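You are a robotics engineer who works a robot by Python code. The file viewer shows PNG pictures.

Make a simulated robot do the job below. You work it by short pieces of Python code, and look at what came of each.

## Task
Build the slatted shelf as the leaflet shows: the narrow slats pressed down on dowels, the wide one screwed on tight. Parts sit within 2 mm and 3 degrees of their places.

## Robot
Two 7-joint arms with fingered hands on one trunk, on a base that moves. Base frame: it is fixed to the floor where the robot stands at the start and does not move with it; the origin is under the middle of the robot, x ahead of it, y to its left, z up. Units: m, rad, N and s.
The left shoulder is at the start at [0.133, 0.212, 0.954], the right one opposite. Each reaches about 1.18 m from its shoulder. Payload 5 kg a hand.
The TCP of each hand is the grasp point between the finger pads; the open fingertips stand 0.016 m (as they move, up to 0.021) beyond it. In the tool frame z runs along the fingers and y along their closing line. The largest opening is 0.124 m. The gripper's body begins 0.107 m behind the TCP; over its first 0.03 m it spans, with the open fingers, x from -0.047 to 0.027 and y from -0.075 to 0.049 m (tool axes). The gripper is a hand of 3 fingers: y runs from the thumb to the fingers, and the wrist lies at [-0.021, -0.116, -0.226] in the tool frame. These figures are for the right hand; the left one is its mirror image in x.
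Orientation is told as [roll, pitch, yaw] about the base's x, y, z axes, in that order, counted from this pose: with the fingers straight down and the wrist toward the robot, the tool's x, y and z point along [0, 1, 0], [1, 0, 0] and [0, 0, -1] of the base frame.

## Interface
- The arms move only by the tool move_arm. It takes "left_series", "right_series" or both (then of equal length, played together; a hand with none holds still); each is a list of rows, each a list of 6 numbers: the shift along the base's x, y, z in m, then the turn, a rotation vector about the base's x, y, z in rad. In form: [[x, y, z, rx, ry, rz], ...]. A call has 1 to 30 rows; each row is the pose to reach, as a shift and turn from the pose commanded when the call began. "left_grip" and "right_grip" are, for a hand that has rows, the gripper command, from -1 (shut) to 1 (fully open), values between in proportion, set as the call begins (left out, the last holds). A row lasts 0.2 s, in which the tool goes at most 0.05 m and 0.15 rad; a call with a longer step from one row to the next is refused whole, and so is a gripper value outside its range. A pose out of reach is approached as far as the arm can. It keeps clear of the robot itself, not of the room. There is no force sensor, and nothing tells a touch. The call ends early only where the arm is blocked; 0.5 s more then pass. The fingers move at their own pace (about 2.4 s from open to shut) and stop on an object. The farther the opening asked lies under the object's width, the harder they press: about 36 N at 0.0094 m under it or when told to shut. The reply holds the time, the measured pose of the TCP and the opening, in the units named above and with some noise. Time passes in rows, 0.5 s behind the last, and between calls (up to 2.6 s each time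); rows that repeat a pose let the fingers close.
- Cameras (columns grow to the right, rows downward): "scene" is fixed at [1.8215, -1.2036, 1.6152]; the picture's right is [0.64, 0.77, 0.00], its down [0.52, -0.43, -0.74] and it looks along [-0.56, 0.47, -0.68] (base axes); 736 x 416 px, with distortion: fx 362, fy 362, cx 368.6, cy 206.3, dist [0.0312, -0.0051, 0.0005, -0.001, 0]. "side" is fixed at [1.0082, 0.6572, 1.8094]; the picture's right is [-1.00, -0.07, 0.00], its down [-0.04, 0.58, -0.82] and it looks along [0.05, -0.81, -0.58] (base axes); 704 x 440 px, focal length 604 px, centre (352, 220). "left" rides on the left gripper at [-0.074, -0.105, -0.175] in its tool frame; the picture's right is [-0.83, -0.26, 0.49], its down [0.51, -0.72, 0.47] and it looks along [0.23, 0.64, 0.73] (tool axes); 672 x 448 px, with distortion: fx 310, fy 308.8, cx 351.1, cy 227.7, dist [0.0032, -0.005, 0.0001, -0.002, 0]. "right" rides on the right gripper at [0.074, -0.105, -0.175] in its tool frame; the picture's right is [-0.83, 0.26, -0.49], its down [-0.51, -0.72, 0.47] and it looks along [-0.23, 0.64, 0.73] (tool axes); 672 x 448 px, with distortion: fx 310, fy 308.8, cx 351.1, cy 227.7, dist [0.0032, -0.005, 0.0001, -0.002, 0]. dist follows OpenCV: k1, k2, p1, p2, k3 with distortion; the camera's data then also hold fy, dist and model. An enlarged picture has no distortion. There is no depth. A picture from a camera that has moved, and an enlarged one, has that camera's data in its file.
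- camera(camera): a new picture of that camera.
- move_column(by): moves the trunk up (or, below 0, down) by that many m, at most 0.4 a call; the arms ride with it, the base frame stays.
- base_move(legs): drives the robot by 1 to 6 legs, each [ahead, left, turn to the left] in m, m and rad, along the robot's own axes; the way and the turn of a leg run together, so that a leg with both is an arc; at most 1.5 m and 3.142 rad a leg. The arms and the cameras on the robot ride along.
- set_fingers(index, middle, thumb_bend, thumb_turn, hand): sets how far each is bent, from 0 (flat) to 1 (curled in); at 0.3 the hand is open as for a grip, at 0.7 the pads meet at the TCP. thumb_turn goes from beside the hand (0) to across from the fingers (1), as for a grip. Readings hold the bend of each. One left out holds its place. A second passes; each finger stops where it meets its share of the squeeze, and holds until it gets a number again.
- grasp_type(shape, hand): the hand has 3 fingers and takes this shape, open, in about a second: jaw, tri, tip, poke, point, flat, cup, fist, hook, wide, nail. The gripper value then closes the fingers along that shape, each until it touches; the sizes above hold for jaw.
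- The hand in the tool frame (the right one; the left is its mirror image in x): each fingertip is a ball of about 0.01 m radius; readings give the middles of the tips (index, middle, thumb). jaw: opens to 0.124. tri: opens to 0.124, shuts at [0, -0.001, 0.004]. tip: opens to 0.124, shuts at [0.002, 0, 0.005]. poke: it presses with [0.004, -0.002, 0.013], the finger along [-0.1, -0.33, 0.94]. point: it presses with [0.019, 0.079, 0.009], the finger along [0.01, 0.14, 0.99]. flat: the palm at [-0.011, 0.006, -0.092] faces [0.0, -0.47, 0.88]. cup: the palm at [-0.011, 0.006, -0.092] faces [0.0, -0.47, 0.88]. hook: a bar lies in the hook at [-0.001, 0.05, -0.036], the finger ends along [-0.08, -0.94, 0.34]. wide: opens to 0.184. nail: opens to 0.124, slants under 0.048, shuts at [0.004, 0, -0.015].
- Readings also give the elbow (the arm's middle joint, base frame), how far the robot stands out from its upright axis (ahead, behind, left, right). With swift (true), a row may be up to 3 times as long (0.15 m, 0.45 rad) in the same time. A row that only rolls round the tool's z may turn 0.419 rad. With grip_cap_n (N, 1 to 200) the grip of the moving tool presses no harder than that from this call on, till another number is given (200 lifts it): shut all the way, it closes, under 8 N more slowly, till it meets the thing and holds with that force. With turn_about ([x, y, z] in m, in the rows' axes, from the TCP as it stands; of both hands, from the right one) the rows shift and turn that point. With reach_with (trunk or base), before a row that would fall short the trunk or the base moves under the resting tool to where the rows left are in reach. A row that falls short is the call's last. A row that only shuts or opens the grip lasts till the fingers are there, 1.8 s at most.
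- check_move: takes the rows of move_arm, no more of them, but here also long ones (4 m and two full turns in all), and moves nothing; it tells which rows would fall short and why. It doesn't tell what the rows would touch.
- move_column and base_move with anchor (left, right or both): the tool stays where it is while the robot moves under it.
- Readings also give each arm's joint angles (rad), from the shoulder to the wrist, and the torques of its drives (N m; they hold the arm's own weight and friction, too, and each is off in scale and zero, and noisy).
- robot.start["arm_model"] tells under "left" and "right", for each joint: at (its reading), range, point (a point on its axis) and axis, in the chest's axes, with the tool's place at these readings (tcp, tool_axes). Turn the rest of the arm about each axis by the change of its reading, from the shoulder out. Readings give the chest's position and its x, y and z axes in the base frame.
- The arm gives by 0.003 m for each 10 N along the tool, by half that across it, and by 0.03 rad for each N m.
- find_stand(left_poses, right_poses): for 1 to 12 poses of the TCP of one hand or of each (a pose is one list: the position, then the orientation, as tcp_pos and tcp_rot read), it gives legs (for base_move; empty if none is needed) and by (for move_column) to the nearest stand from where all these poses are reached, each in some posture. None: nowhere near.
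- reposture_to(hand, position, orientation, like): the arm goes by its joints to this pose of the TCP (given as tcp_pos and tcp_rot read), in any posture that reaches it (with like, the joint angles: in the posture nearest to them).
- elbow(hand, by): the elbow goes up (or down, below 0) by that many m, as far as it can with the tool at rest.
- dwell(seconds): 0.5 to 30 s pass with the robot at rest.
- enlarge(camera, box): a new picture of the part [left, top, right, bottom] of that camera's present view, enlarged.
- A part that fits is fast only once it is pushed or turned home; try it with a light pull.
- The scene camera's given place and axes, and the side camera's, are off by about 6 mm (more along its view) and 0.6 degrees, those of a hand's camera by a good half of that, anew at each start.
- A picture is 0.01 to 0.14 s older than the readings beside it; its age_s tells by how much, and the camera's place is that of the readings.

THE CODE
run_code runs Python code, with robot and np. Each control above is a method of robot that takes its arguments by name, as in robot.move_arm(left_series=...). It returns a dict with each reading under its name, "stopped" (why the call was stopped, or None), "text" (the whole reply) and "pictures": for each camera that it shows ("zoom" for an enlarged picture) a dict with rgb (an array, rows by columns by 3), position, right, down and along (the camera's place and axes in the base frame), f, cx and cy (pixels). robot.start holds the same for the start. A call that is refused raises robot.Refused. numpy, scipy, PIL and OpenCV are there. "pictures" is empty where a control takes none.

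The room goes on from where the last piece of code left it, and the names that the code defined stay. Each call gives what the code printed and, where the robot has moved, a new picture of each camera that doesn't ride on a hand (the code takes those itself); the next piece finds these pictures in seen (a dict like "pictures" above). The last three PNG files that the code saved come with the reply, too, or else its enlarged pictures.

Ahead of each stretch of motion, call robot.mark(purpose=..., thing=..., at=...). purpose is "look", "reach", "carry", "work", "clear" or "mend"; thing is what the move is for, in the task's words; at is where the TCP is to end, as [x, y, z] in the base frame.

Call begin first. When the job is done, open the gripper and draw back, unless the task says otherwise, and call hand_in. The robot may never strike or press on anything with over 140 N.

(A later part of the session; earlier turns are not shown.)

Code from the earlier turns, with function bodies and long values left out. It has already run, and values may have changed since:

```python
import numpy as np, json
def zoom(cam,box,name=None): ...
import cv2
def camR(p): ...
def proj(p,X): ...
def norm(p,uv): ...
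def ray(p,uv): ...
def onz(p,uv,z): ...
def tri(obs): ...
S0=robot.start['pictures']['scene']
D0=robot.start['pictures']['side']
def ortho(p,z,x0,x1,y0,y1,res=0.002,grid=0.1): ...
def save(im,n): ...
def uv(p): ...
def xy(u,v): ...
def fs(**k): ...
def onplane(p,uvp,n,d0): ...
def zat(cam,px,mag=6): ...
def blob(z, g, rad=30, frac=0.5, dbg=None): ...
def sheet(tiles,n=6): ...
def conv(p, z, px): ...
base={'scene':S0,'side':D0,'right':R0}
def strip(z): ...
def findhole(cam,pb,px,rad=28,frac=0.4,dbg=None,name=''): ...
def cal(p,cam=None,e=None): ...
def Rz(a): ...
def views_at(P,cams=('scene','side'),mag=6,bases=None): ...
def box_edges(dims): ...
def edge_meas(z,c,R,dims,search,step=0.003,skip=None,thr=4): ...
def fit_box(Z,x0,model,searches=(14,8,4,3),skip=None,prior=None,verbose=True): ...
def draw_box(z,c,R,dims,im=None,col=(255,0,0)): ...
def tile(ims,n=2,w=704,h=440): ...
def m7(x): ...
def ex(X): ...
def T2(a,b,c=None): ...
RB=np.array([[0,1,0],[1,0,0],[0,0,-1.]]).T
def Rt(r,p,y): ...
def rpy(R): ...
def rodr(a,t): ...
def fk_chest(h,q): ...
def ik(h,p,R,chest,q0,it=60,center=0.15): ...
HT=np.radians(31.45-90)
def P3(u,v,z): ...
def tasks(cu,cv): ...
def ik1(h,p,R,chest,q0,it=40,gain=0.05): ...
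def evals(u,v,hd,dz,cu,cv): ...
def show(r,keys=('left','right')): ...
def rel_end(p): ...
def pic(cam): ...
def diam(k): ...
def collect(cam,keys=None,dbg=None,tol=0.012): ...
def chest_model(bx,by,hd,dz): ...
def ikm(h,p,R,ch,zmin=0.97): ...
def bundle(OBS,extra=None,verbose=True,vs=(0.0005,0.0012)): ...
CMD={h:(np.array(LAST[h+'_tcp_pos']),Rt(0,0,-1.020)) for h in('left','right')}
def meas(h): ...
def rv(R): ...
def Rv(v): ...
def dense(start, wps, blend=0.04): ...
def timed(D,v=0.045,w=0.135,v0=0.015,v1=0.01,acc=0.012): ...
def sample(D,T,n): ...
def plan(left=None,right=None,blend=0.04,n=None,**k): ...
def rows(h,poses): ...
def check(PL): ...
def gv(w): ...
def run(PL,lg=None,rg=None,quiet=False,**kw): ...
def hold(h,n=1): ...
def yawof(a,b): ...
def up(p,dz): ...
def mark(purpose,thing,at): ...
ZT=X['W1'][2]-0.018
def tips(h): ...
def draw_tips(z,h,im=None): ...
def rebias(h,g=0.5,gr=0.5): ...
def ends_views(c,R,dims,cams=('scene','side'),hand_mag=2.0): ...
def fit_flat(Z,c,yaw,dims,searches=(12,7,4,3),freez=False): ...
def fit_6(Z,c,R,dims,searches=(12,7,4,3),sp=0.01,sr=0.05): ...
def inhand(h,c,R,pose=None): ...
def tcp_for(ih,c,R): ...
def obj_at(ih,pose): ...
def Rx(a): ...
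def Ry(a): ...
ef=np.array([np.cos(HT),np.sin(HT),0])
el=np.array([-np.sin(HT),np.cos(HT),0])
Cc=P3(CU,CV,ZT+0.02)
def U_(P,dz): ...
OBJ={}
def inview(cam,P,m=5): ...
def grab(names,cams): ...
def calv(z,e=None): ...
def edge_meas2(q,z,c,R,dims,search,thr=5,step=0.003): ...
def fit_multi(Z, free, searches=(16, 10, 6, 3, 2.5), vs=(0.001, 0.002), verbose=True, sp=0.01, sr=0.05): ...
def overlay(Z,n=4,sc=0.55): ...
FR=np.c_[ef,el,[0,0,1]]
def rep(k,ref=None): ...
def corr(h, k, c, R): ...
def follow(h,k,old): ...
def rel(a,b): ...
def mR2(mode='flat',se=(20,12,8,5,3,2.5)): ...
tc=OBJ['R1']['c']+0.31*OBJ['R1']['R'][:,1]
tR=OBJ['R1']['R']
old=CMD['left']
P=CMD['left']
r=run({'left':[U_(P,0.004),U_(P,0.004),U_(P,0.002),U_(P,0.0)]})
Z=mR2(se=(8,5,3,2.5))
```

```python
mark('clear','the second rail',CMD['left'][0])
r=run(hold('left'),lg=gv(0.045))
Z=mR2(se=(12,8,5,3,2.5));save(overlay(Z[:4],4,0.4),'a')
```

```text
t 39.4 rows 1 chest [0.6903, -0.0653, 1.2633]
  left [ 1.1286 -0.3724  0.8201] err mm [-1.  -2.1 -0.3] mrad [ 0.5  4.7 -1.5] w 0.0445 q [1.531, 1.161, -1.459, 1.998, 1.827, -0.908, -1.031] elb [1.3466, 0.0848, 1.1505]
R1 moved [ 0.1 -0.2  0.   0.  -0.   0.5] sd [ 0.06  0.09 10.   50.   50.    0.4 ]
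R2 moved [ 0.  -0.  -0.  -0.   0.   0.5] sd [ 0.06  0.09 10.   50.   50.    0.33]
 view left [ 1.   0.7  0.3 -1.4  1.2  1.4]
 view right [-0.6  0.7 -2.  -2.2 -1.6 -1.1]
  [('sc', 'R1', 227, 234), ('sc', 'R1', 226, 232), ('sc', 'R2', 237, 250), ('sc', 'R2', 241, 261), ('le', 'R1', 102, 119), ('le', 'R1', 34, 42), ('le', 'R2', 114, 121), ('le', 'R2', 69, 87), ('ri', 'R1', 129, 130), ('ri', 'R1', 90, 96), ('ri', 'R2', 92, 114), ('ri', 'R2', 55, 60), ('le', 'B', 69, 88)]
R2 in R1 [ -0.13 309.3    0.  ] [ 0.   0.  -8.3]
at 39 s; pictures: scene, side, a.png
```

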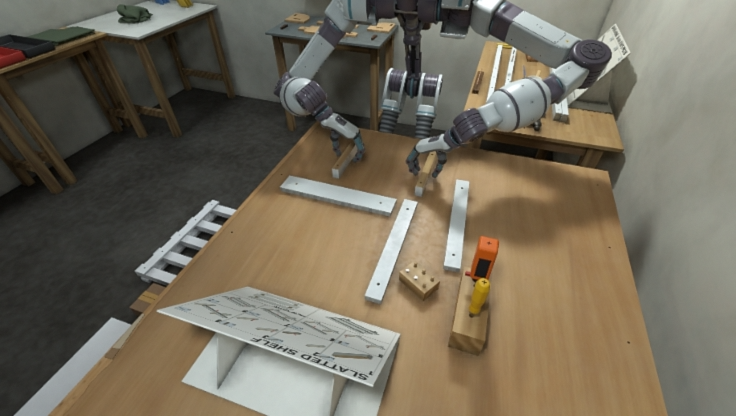

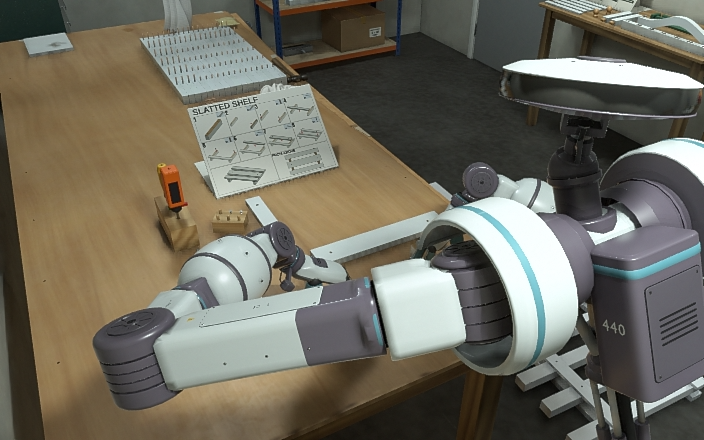

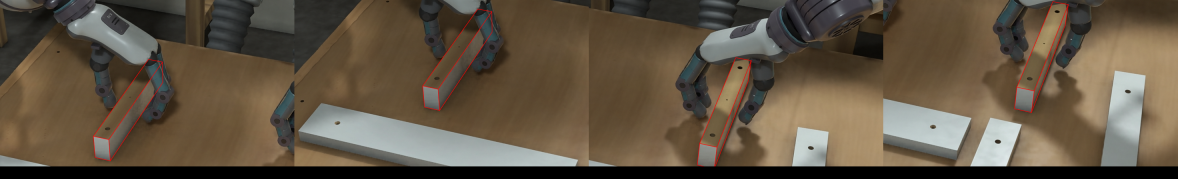

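```python
Zb=[zat('scene',proj(cal(S0,'scene'),np.array([1.45,-0.73,0.84]))[0]),zat('side',proj(cal(D0,'side'),np.array([1.45,-0.73,0.84]))[0])]
c0=np.array([1.4485,-0.7305,ZT+0.018])
x=fit_box(Zb,[*c0[:2],0.015,0.09,0.06,0.036],lambda x:(np.array([x[0],x[1],ZT+x[5]/2]),Rz(x[2]),x[3:6]),searches=(10,6,4,3));print(x,ZT)
OBJ['blk']=dict(c=np.array([x[0],x[1],ZT+x[5]/2]),R=Rz(x[2]),dims=x[3:6].copy());ZB=ZT+x[5]
SL={n:OBJ['blk']['c']+OBJ['blk']['R']@np.array([a,b,x[5]/2]) for n,a,b in[('D1',-.03,.015),('D2',0,.015),('D3',.03,.015),('S1',-.03,-.015),('S2',0,-.015),('D4',.03,-.015)]}
def draw_cyl(z,a,b,r,im=None,col=(255,0,0),q=None):
    q=q or cal(z);im=z['rgb'].copy() if im is None else im
    d=(b-a)/np.linalg.norm(b-a);e1=np.cross(d,q['position']-a);e1/=np.linalg.norm(e1);e2=np.cross(d,e1);th=np.linspace(0,2*np.pi,33)
    for P in(a+r*(np.outer(np.cos(th),e1)+np.outer(np.sin(th),e2)),b+r*(np.outer(np.cos(th),e1)+np.outer(np.sin(th),e2)),np.array([a+r*e1,b+r*e1]),np.array([a-r*e1,b-r*e1])):
        cv2.polylines(im,[np.round(np.clip(proj(q,P),-5000,5000)*16).astype(np.int32)],False,col,1,cv2.LINE_AA,4)
    return im
def crop(im,c,r=60,k=4):
    M=np.array([[k,0,k*(r-c[0])],[0,k,k*(r-c[1])]],float);return cv2.warpAffine(im,M,(int(2*r*k),int(2*r*k)),flags=cv2.INTER_CUBIC)
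def bigview(z,P,r=60,k=4,q=None):
    # enlarged crop about P that keeps valid camera data
    q=dict(q or cal(z));c=proj(q,P)[0];q['rgb']=crop(z['rgb'],c,r,k);q['f']*=k;q['cx']=k*(q['cx']+r-c[0]);q['cy']=k*(q['cy']+r-c[1]);q['cam']='none';q.pop('sm',None);return q
ims=[]
for z in Zb:
    v=bigview(z,up(OBJ['blk']['c'],0.02),130,3);im=draw_box(v,OBJ['blk']['c'],OBJ['blk']['R'],OBJ['blk']['dims'])
    for n,P in SL.items(): im=draw_cyl(v,P,up(P,0.014 if n[0]=='D' else 0.009),0.004,im)
    ims.append(im)
save(np.hstack(ims),'a');print(SL)
def hole(k,i): o=OBJ[k];return o['c']+o['R']@np.array([0.09*i,0,0.02])
def campose(h,P):
    p=cal(base[h],h);m=meas(h);Rr=P[1]@m[1].T;q=dict(p);q['position']=P[0]+Rr@(p['position']-m[0])
    for k in('right','down','along'): q[k]=Rr@p[k]
    return q
for tilt in(0,0.2,0.35):
    Pob=(Cc-0.32*el+[0,0,0.035],Rz(HT+np.pi/2)@Ry(-tilt)@RB);q=campose('right',Pob)
    print(tilt,FR.T@(q['position']-Cc),[proj(q,hole(k,i))[0].round() for k in('R1','R2') for i in(-1,0,1)])
```

```text
n 313 med 0.08 inl 0.96
[ 1.4484 -0.7306  0.0193  0.0899  0.0598  0.0359] 0.7955602464454234
{'D1': array([ 1.4181, -0.7162,  0.8315]), 'D2': array([ 1.4481, -0.7156,  0.8315]), 'D3': array([ 1.4781, -0.715 ,  0.8315]), 'S1': array([ 1.4186, -0.7462,  0.8315]), 'S2': array([ 1.4486, -0.7456,  0.8315]), 'D4': array([ 1.4786, -0.745 ,  0.8315])}
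0 [-0.0674 -0.4293  0.2123] [array([308., 111.]), array([381., 161.]), array([445., 206.]), array([375.,  23.]), array([418.,  58.]), array([457.,  90.])]
0.2 [-0.0674 -0.4624  0.187 ] [array([294., 137.]), array([364., 183.]), array([425., 223.]), array([346.,  73.]), array([385., 103.]), array([422., 130.])]
0.35 [-0.0674 -0.4835  0.164 ] [array([284., 155.]), array([352., 199.]), array([412., 237.]), array([326., 106.]), array([364., 133.]), array([400., 158.])]
at 39 s; pictures: a.png
```

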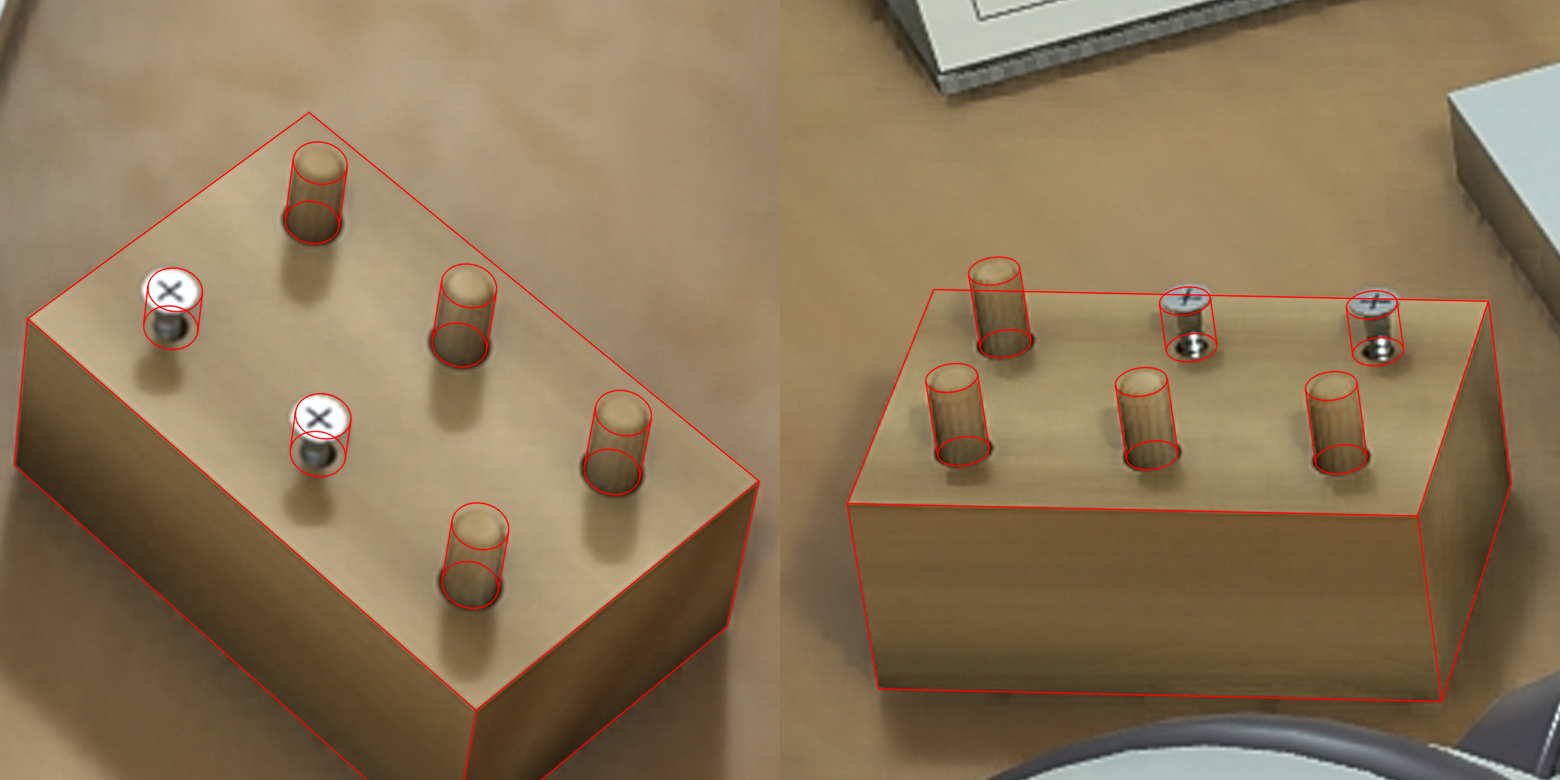

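```python
for h in CMD: rebias(h,0.4,0.3)
POB=(Cc-0.33*el+0.05*ef+[0,0,0.055],Rz(HT+np.pi/2)@Ry(-0.15)@RB)
Rd=Rt(0,0,-0.785+0.02)
hv=(up(SL['D3'],0.09),Rd)
PL=plan(left=[U_(CMD['left'],0.10),U_(hv,0.02),hv],right=[U_(CMD['right'],0.075),U_(POB,0.025),POB],blend=0.04)
check(PL)
mark('reach','the first dowel',up(SL['D3'],0.005))
r=run(PL)
r=robot.grasp_type(shape='nail',hand='left');show(r,('left',));print(r['left_fingertips'],r['left_bend'])
base['left']=pic('left');base['right']=pic('right')
Zs=views_at(up(meas('left')[0],0.0),('scene','side'))
save(tile([base['left']['rgb'],base['right']['rgb']]+[draw_tips(z,'left') for z in Zs]),'a')
```

```text
19 rows: every row is in reach
left fingertips at the last pose, as now bent (base frame): [[1.495, -0.745, 0.918], [1.512, -0.727, 0.917], [1.454, -0.693, 0.918]]
right fingertips at the last pose, as now bent (base frame): [[0.771, -0.639, 0.871], [0.782, -0.66, 0.871], [0.714, -0.683, 0.863]]
t 43.8 rows 19 chest [0.6901, -0.065, 1.2631]
  left [ 1.4793 -0.7163  0.9217] err mm [ 1.2 -1.3  0.2] mrad [ 3.5  2.2 -4. ] w 0.0446 q [1.843, 0.588, -1.45, 0.962, 1.012, -0.997, 0.759] elb [1.2959, -0.1947, 1.1842]
  right [ 0.7454 -0.6642  0.8711] err mm [ 0.4 -0.2  0.5] mrad [-2.   7.  -2.6] w 0.0512 q [0.784, 0.815, -0.241, 1.868, 1.625, -1.543, -1.045] elb [0.3047, -0.49, 0.9514]
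t 44.7 stopped None
  left [1.4795, -0.7165, 0.9212] [0.001, 0.004, -0.769] w 0.1117 q [1.843, 0.59, -1.452, 0.962, 1.011, -0.997, 0.759] elb [1.2959, -0.1947, 1.1842]
[[0.0, 0.0711, 0.0024], [0.0129, -0.0036, -0.0529], [-0.0004, -0.0707, 0.003]] [0.31, 0.91, 0.3, 0.97]
at 48 s; pictures: scene, side, a.png
```

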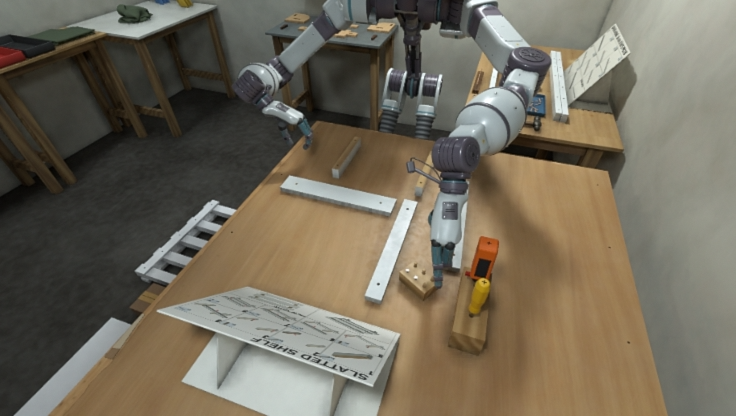

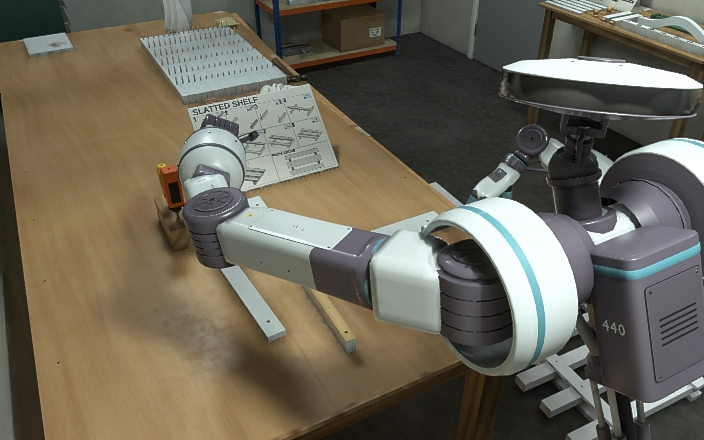

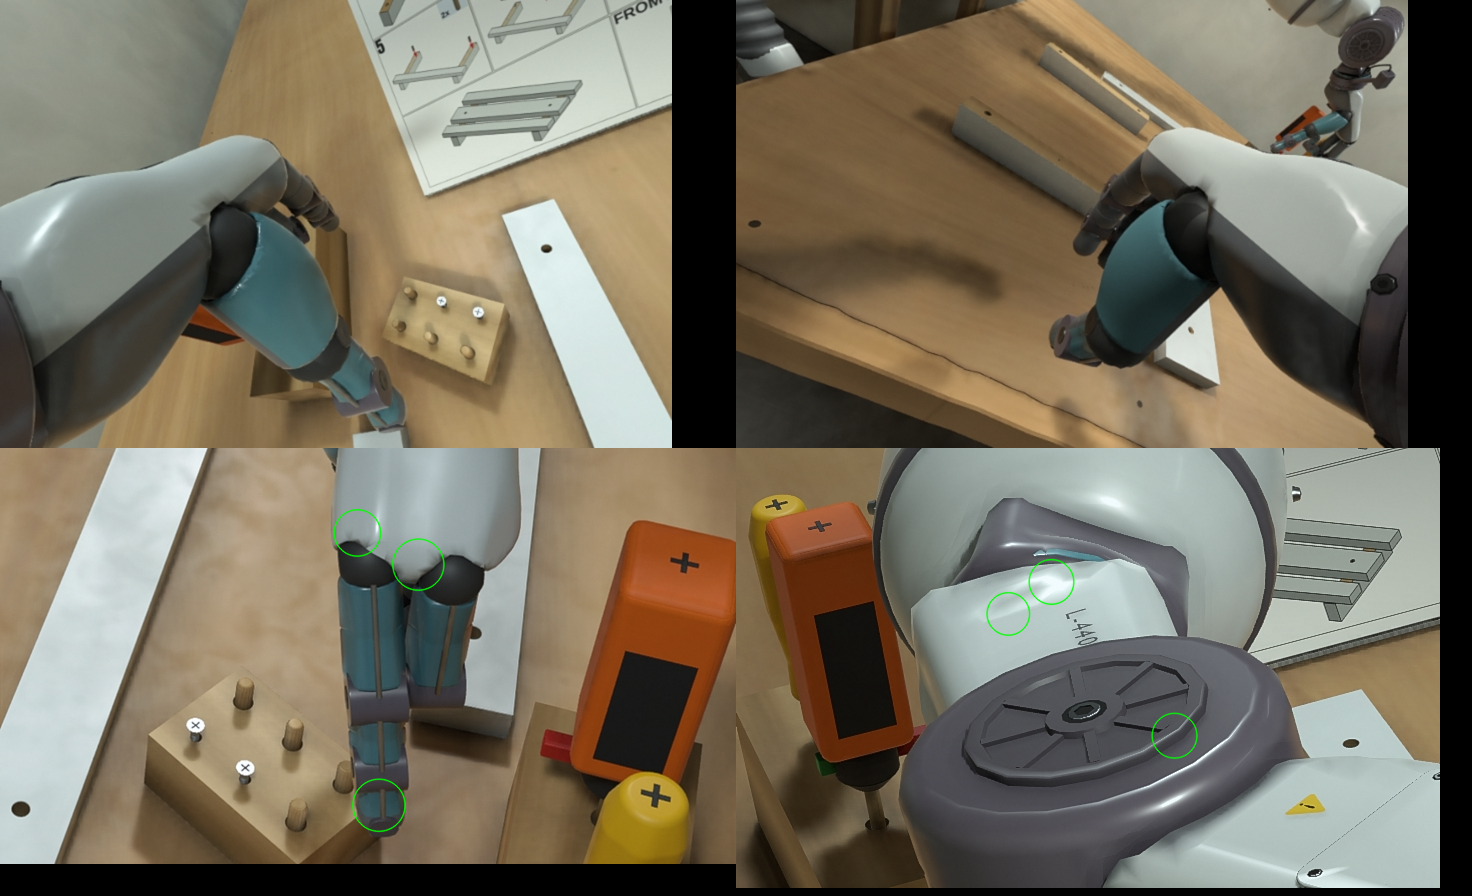

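```python
rebias('left',0.4,0.4)
mark('reach','the first dowel',up(SL['D3'],0.005))
r=run(plan(left=[(up(SL['D3'],0.036),Rd)],n=9),lg=gv(0.02),grip_cap_n=12)
print(r['left_fingertips'],r['left_bend'])
base['left']=pic('left')
T=tips('left')[[0,2]].mean(0)
Zs=views_at(T,('scene','right'))+views_at(T,('left',),mag=3)
save(tile([base['left']['rgb']]+[draw_tips(z,'left') for z in Zs]),'a')
```

```text
t 50.9 rows 9 chest [0.6906, -0.0645, 1.2627]
  left [ 1.4773 -0.7158  0.8685] err mm [-0.8 -0.8  1. ] mrad [1.4 1.4 4. ] w 0.0237 q [1.791, 0.569, -1.471, 0.925, 0.986, -0.932, 0.789] elb [1.2916, -0.1993, 1.1613]
[[-0.0052, 0.02, -0.014], [0.0124, -0.0036, -0.0569], [-0.0032, -0.0244, -0.0159]] [0.72, 0.93, 0.5, 1.0]
at 51 s; pictures: scene, side, a.png
```

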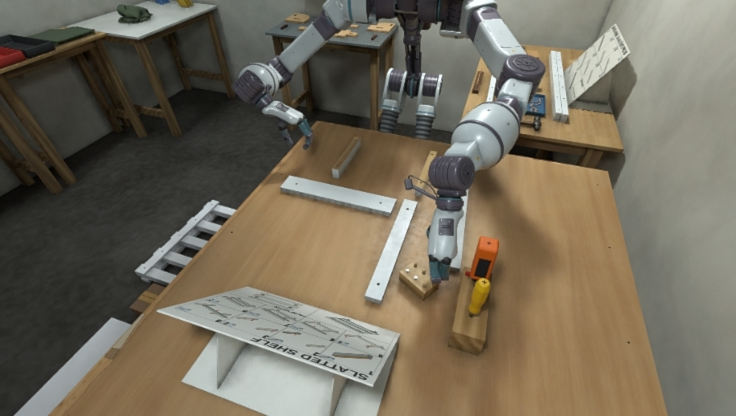

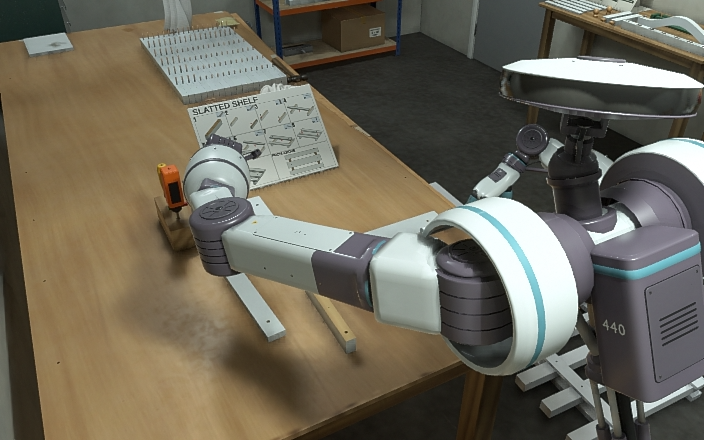

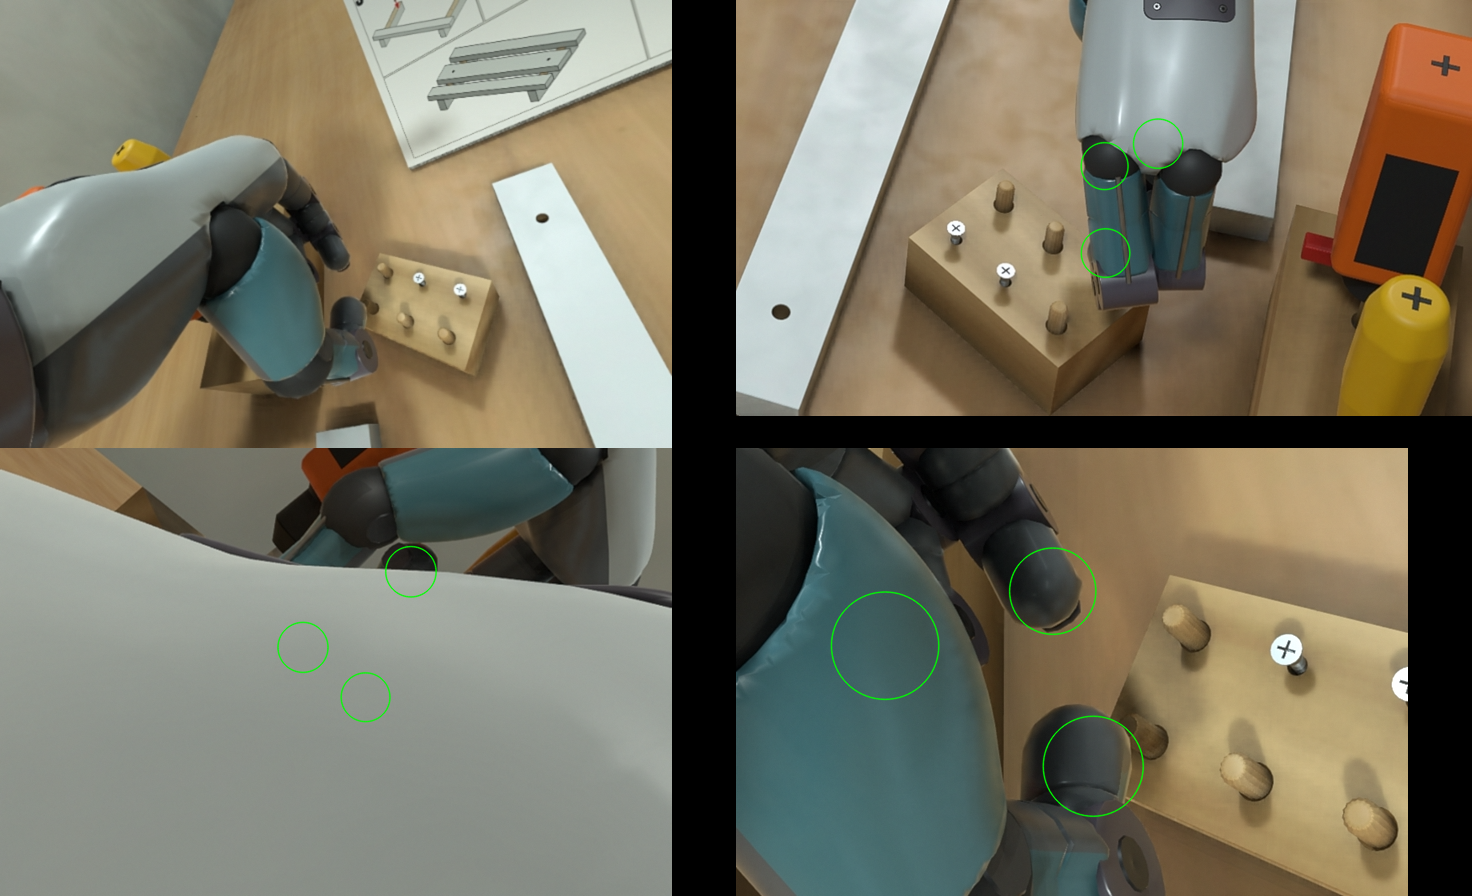

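```python
def grab1(nm,cam,mag,P=None):
    P=OBJ[nm]['c'] if P is None else P
    z=zat(cam,proj(cal(base[cam],cam),P)[0],mag);z['for']=nm;return z
Z=[grab1('blk','left',2.5),grab1('blk','scene',6)]
fit_multi(Z,{},searches=(12,8,4,3))
def true_pose(h):
    # the hand's pose as the calibrated cameras see it
    p,R=meas(h);a=cal(base[h],h);b=calv(base[h]);D=camR(b).T@camR(a)
    return b['position']+D@(p-a['position']),D@R
tp=true_pose('left');print((tp[0]-meas('left')[0])*1000,(tp[0]-CMD['left'][0])*1000,rv(tp[1]@CMD['left'][1].T))
z1=views_at(tips('left')[0],('left',),mag=6)[0];z2=views_at(tips('left')[2],('left',),mag=6)[0]
save(tile([np.clip(draw_tips(z,'left')*1.6,0,255).astype(np.uint8) for z in(z1,z2)]+[overlay(Z[:1],1,1)]),'a')
```

```text
view left [ 0.5  0.1  1.2  0.1 -0.   0.9]
  [('le', 'blk', 84, 94), ('sc', 'blk', 136, 145)]
[ 0.2933 -0.5029 -1.2061] [-0.4639 -1.2857 -0.1877] [0.0009 0.0017 0.0047]
at 51 s; pictures: a.png
```

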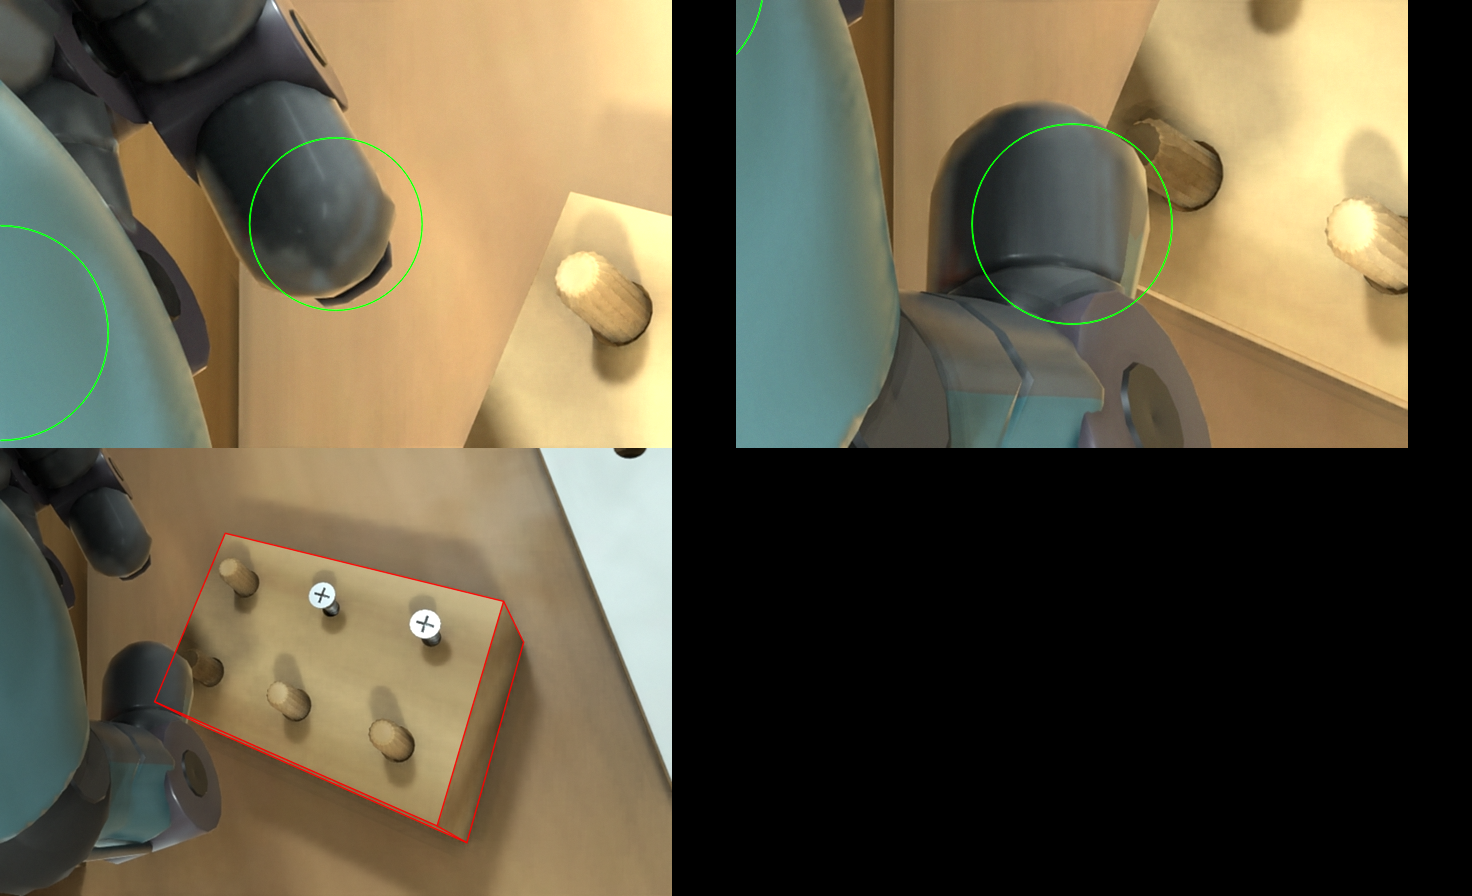

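```python
CMD['left']=(CMD['left'][0]+0.7*(tp[0]-CMD['left'][0]),CMD['left'][1])
PIN=np.array([-0.003,-0.001,0])
gD=up(SL['D3'],-0.002)-Rd@PIN
r=run(plan(left=[(up(gD,0.02),Rd),(gD,Rd)],blend=0.01,v1=0.004,acc=0.005))
print(r['left_fingertips'],r['left_bend'])
base['left']=pic('left')
Z=[grab1('blk','left',2.5)];fit_multi(Z,{},searches=(12,8,4,3));tp=true_pose('left');print((tp[0]-CMD['left'][0])*1000,tp[1].T@(SL['D3']-tp[0]))
T=tips('left')[[0,2]].mean(0)
Zs=views_at(T,('scene',))+views_at(T,('left',),mag=4)
br=lambda im,g=1.5:np.clip(im*g,0,255).astype(np.uint8)
save(tile([draw_tips(Zs[0],'left'),br(draw_tips(Zs[1],'left')),br(Zs[1]['rgb'],2)]),'a')
```

```text
t 52.2 rows 4 chest [0.6906, -0.0644, 1.2627]
  left [ 1.4814 -0.715   0.8303] err mm [ 0.5 -1.5  0.8] mrad [1.4 1.4 4. ] w 0.0201 q [1.745, 0.545, -1.461, 0.871, 0.97, -0.883, 0.778] elb [1.2808, -0.2048, 1.143]
[[-0.0044, 0.0198, -0.0147], [0.0124, -0.0036, -0.0569], [-0.0027, -0.0215, -0.0169]] [0.72, 0.93, 0.5, 1.0]
 view left [-0.1  0.   0.3  0.3  1.   0.3]
  [('le', 'blk', 98, 110)]
[ 0.9826 -1.3392  0.7434] [-0.0027 -0.0027 -0.0013]
at 52 s; pictures: scene, side, a.png
```

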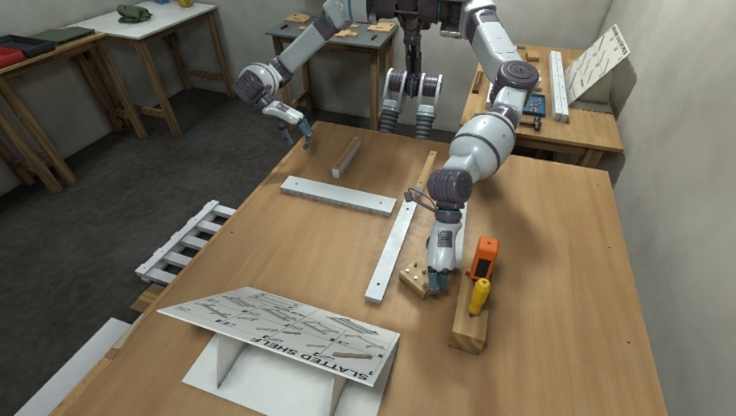

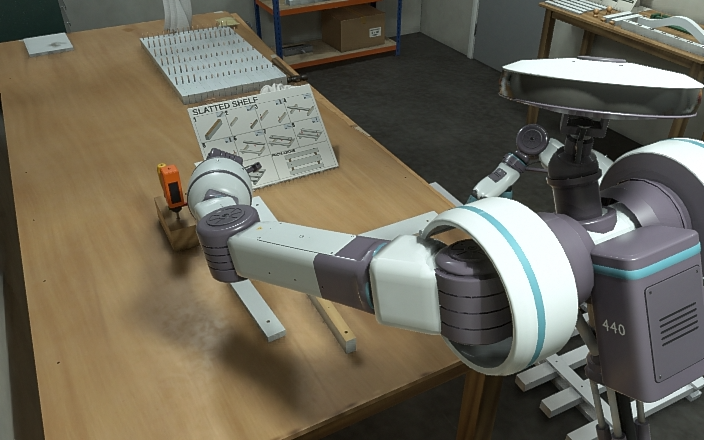

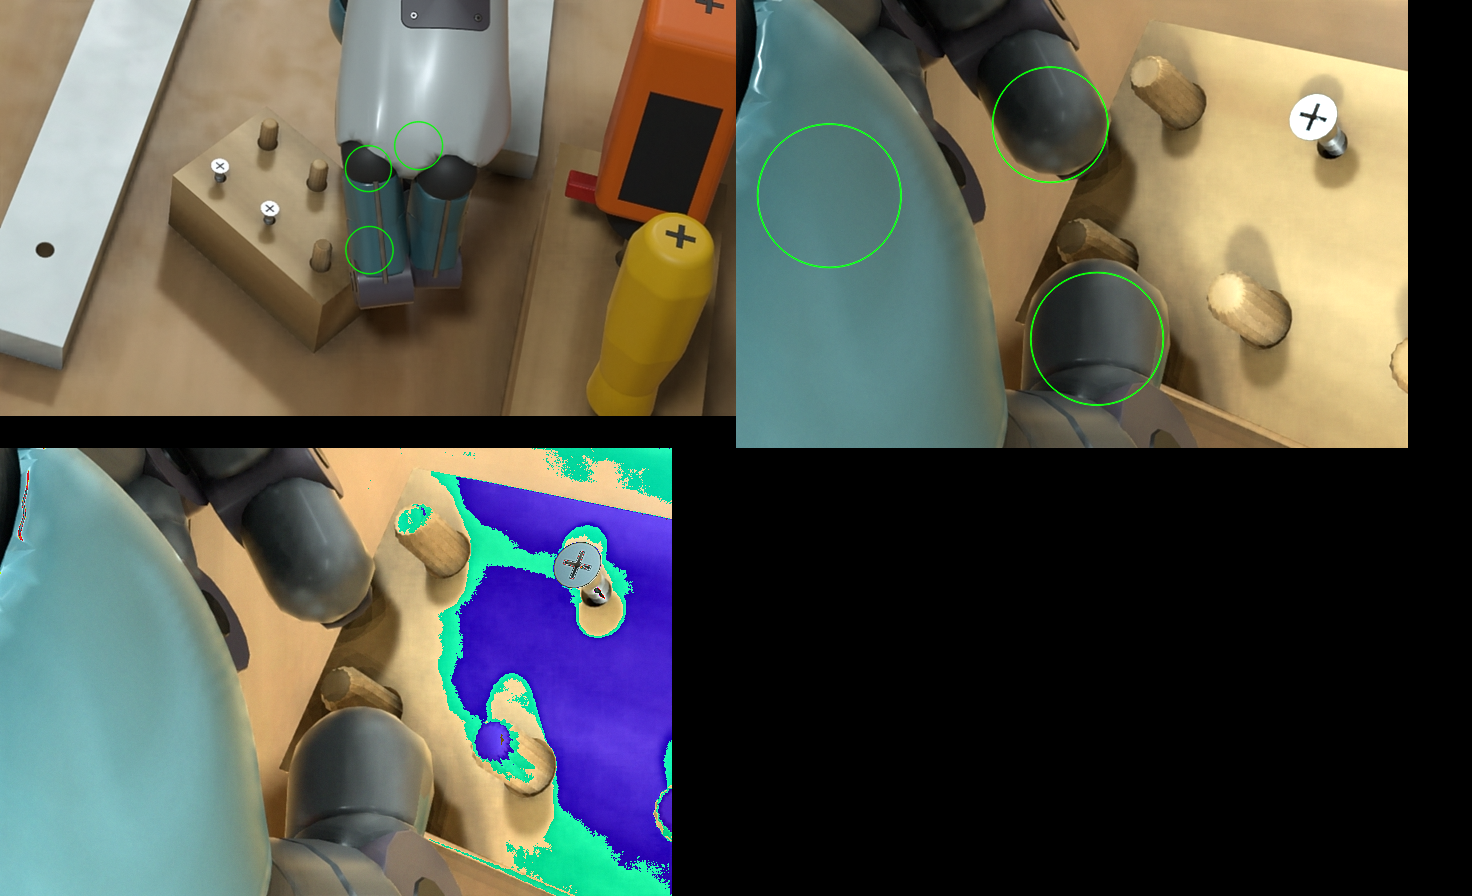

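```python
br=lambda im,g=1.5:np.clip(im.astype(float)*g,0,255).astype(np.uint8)
P=(CMD['left'][0]+Rd@np.array([0.0005,-0.0015,0.0035]),Rd)
r=run({'left':[P]})
r=run(hold('left'),lg=-1,grip_cap_n=8)
print(r['left_fingertips'],r['left_bend'])
base['left']=pic('left')
Z=[grab1('blk','left',2.5)];fit_multi(Z,{},searches=(12,8,4,3));tp=true_pose('left');print((tp[0]-CMD['left'][0])*1000,tp[1].T@(SL['D3']-tp[0]))
T=tips('left')[[0,2]].mean(0)
Zs=views_at(T,('left',),mag=6)
save(tile([br(draw_tips(Zs[0],'left')),br(Zs[0]['rgb'],2)]),'a')
```

```text
t 52.8 rows 1 chest [0.6907, -0.0643, 1.2627]
  left [ 1.4796 -0.7125  0.8271] err mm [-0.5 -0.4  1.1] mrad [1.4 1.4 4. ] w 0.0201 q [1.74, 0.55, -1.463, 0.88, 0.963, -0.881, 0.787] elb [1.2839, -0.2029, 1.1363]
t 54.1 rows 1 chest [0.6907, -0.0644, 1.2627]
  left [ 1.4795 -0.7127  0.8267] err mm [-0.6 -0.6  0.7] mrad [1.4 1.4 4. ] w 0.0038 q [1.74, 0.55, -1.461, 0.88, 0.963, -0.881, 0.787] elb [1.2824, -0.2041, 1.14]
[[-0.0058, 0.0098, -0.0155], [0.0127, -0.0037, -0.0591], [-0.0025, -0.0137, -0.017]] [0.75, 0.94, 0.5, 1.0]
 view left [ 0.4 -0.4  0.  -0.8  0.3  0.1]
  [('le', 'blk', 90, 97)]
[-0.7401 -1.2583  0.765 ] [-0.0021  0.0001 -0.0047]
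at 54 s; pictures: scene, side, a.png
```

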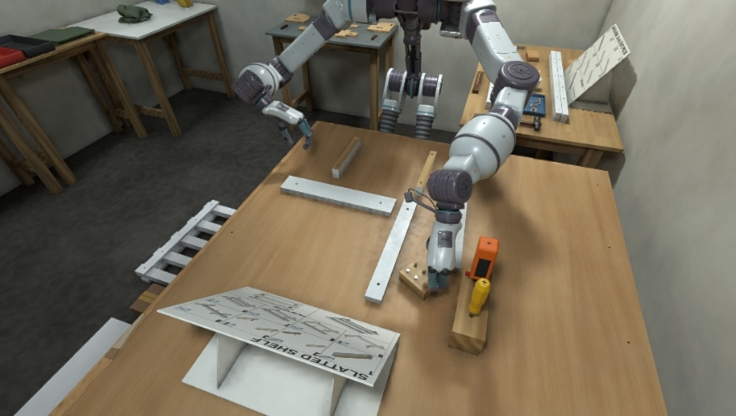

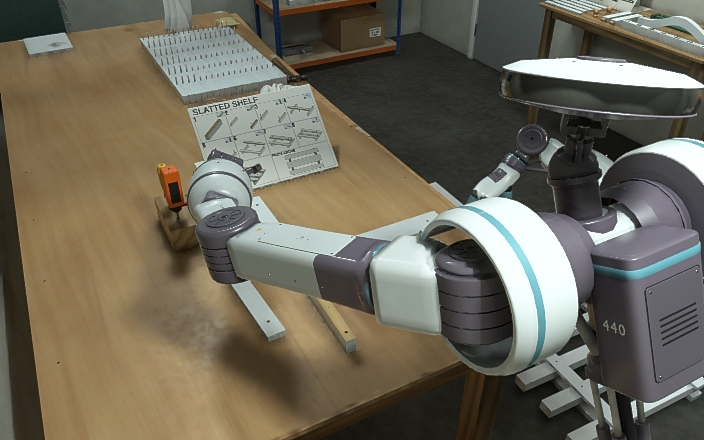

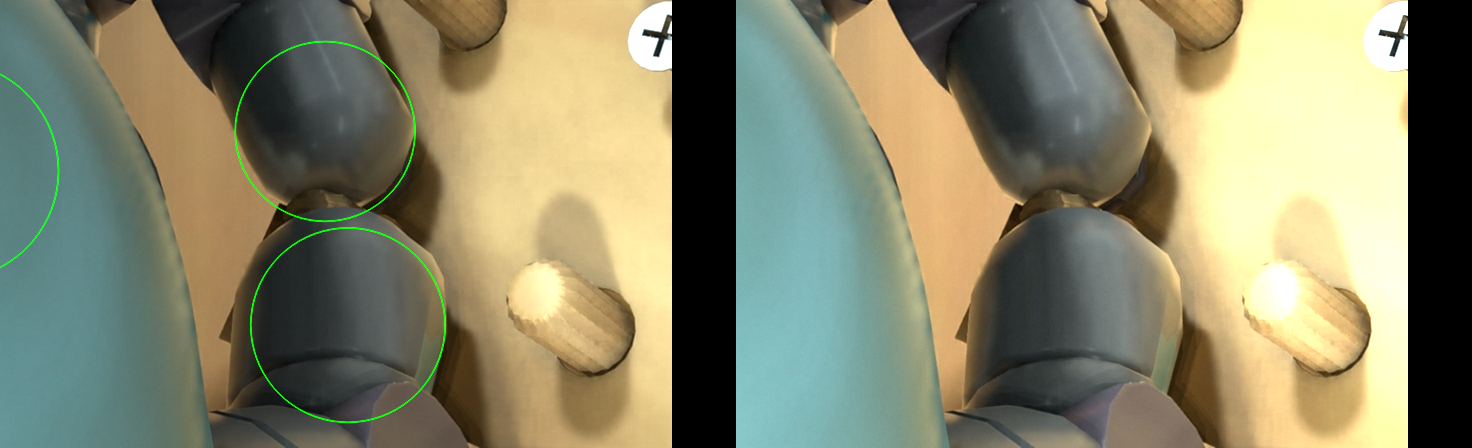

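```python
P=CMD['left']
mark('carry','the first dowel',up(hole('R2',-1),0.0))
r=run({'left':[U_(P,d) for d in(0.004,0.011,0.019,0.027,0.04,0.055)]})
print(r['left_fingertips'],r['left_bend'])
base['left']=pic('left');base['right']=pic('right')
T=tips('left')[[0,2]].mean(0)
Zs=views_at(up(T,-0.01),('left','scene','right','side'),mag=6)
save(tile([br(z['rgb']) for z in Zs]),'a')
```

```text
t 56.2 rows 6 chest [0.6905, -0.0641, 1.2624]
  left [ 1.4791 -0.7102  0.8802] err mm [-1.   1.9 -0.8] mrad [0. 0. 4.] w 0.0015 q [1.798, 0.586, -1.459, 0.951, 0.984, -0.951, 0.787] elb [1.294, -0.1921, 1.1637]
[[-0.0063, 0.0087, -0.0131], [0.0129, -0.0024, -0.0711], [-0.0026, -0.0124, -0.0172]] [0.75, 1.0, 0.5, 1.0]
at 56 s; pictures: scene, side, a.png
```

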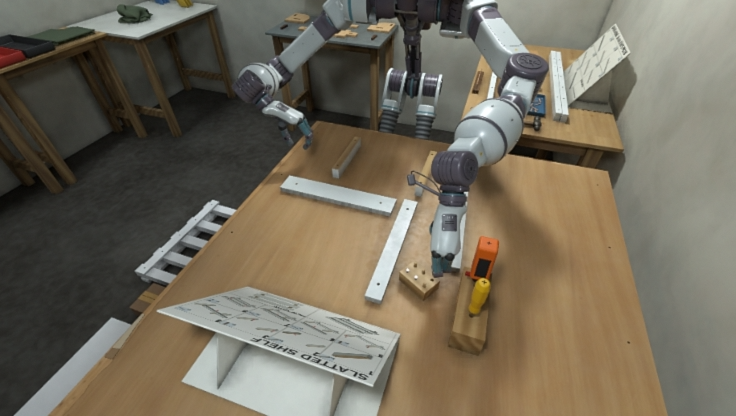

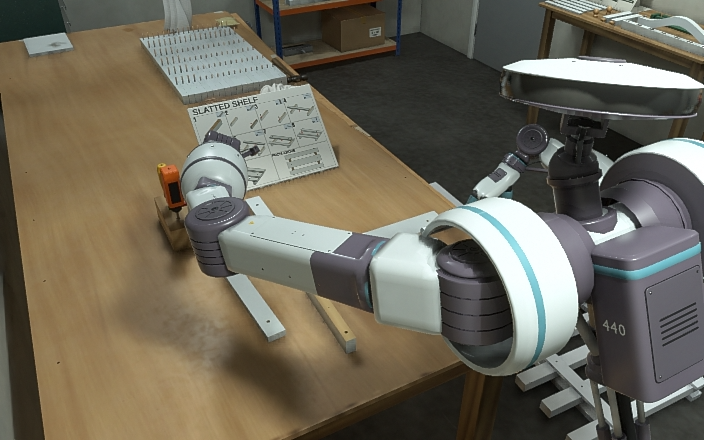

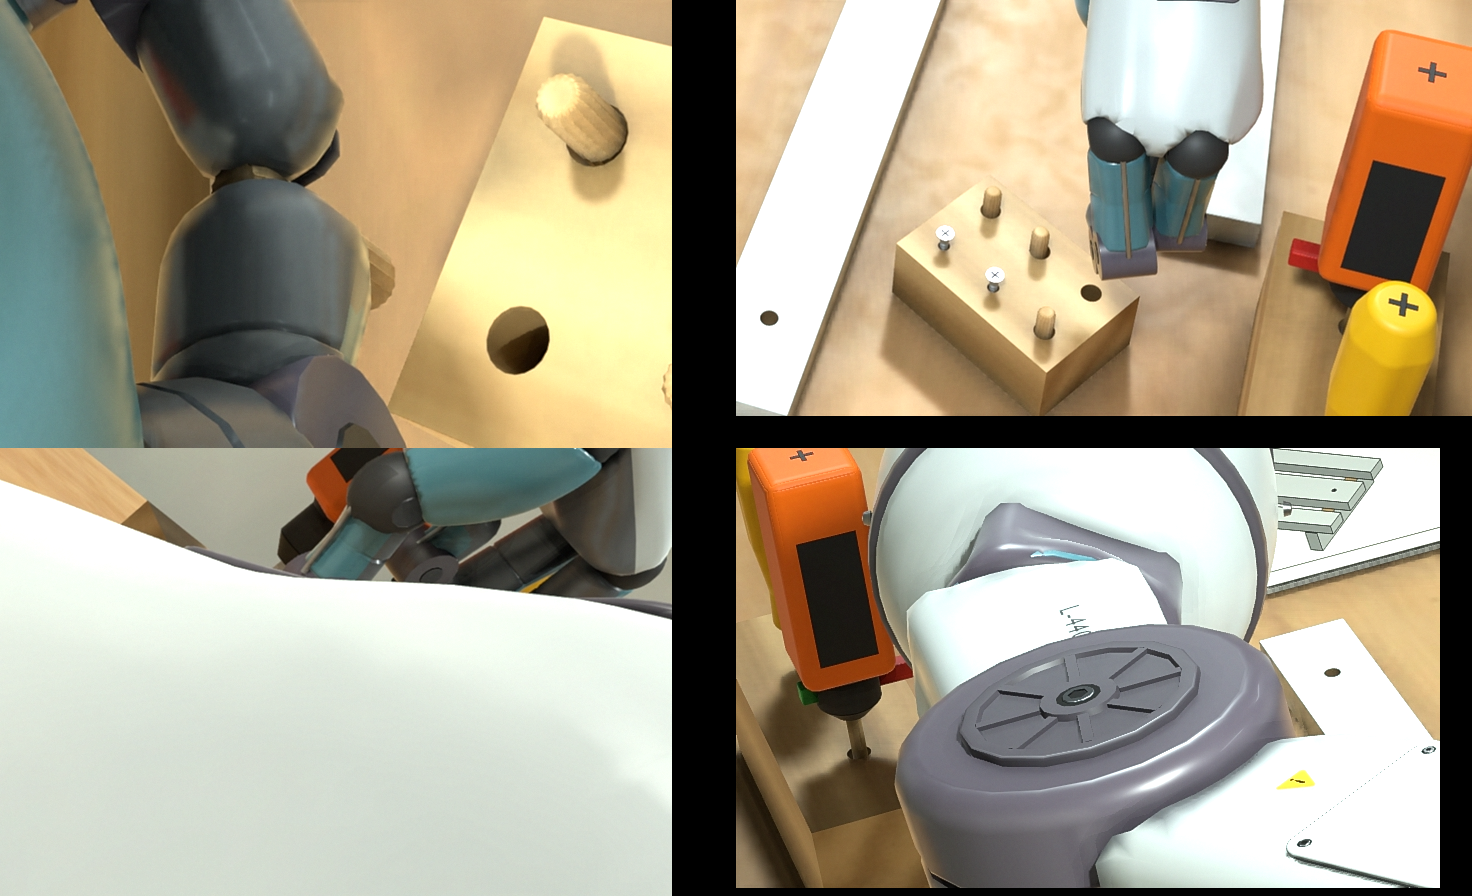

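```python
Ri=Rt(0,0,HT-1.45)
H1=hole('R1',-1)
hv=(up(H1,0.028)-Ri@np.array([-0.004,-0.002,0]),Ri)
PL=plan(left=[(up(CMD['left'][0],0.035)-0.04*ef-0.02*el,CMD['left'][1]),U_(hv,0.05),hv],blend=0.04)
check(PL)
mark('carry','the first dowel',up(H1,0.0))
r=run(PL)
print(r['left_fingertips'],r['left_bend'])
base['left']=pic('left');base['right']=pic('right')
T=tips('left')[[0,2]].mean(0)
Zs=views_at(up(T,-0.022),('left','scene','right','side'),mag=6)
save(tile([br(z['rgb']) for z in Zs]),'a')
```

```text
19 rows: every row is in reach
left fingertips at the last pose, as now bent (base frame): [[0.809, -0.458, 0.878], [0.83, -0.466, 0.935], [0.829, -0.447, 0.881]]
t 60.4 rows 19 chest [0.6906, -0.0644, 1.2625]
  left [ 0.8196 -0.4579  0.8628] err mm [-0.6 -0.6 -0.8] mrad [ 3.6 -6.1  0.9] w 0.0011 q [1.721, 0.62, -1.676, 2.239, 1.056, -0.883, 0.248] elb [1.2983, -0.1726, 1.1279]
[[-0.0063, 0.0087, -0.0131], [0.0129, -0.0024, -0.0711], [-0.0029, -0.0142, -0.0156]] [0.75, 1.0, 0.5, 1.0]
at 60 s; pictures: scene, side, a.png
```

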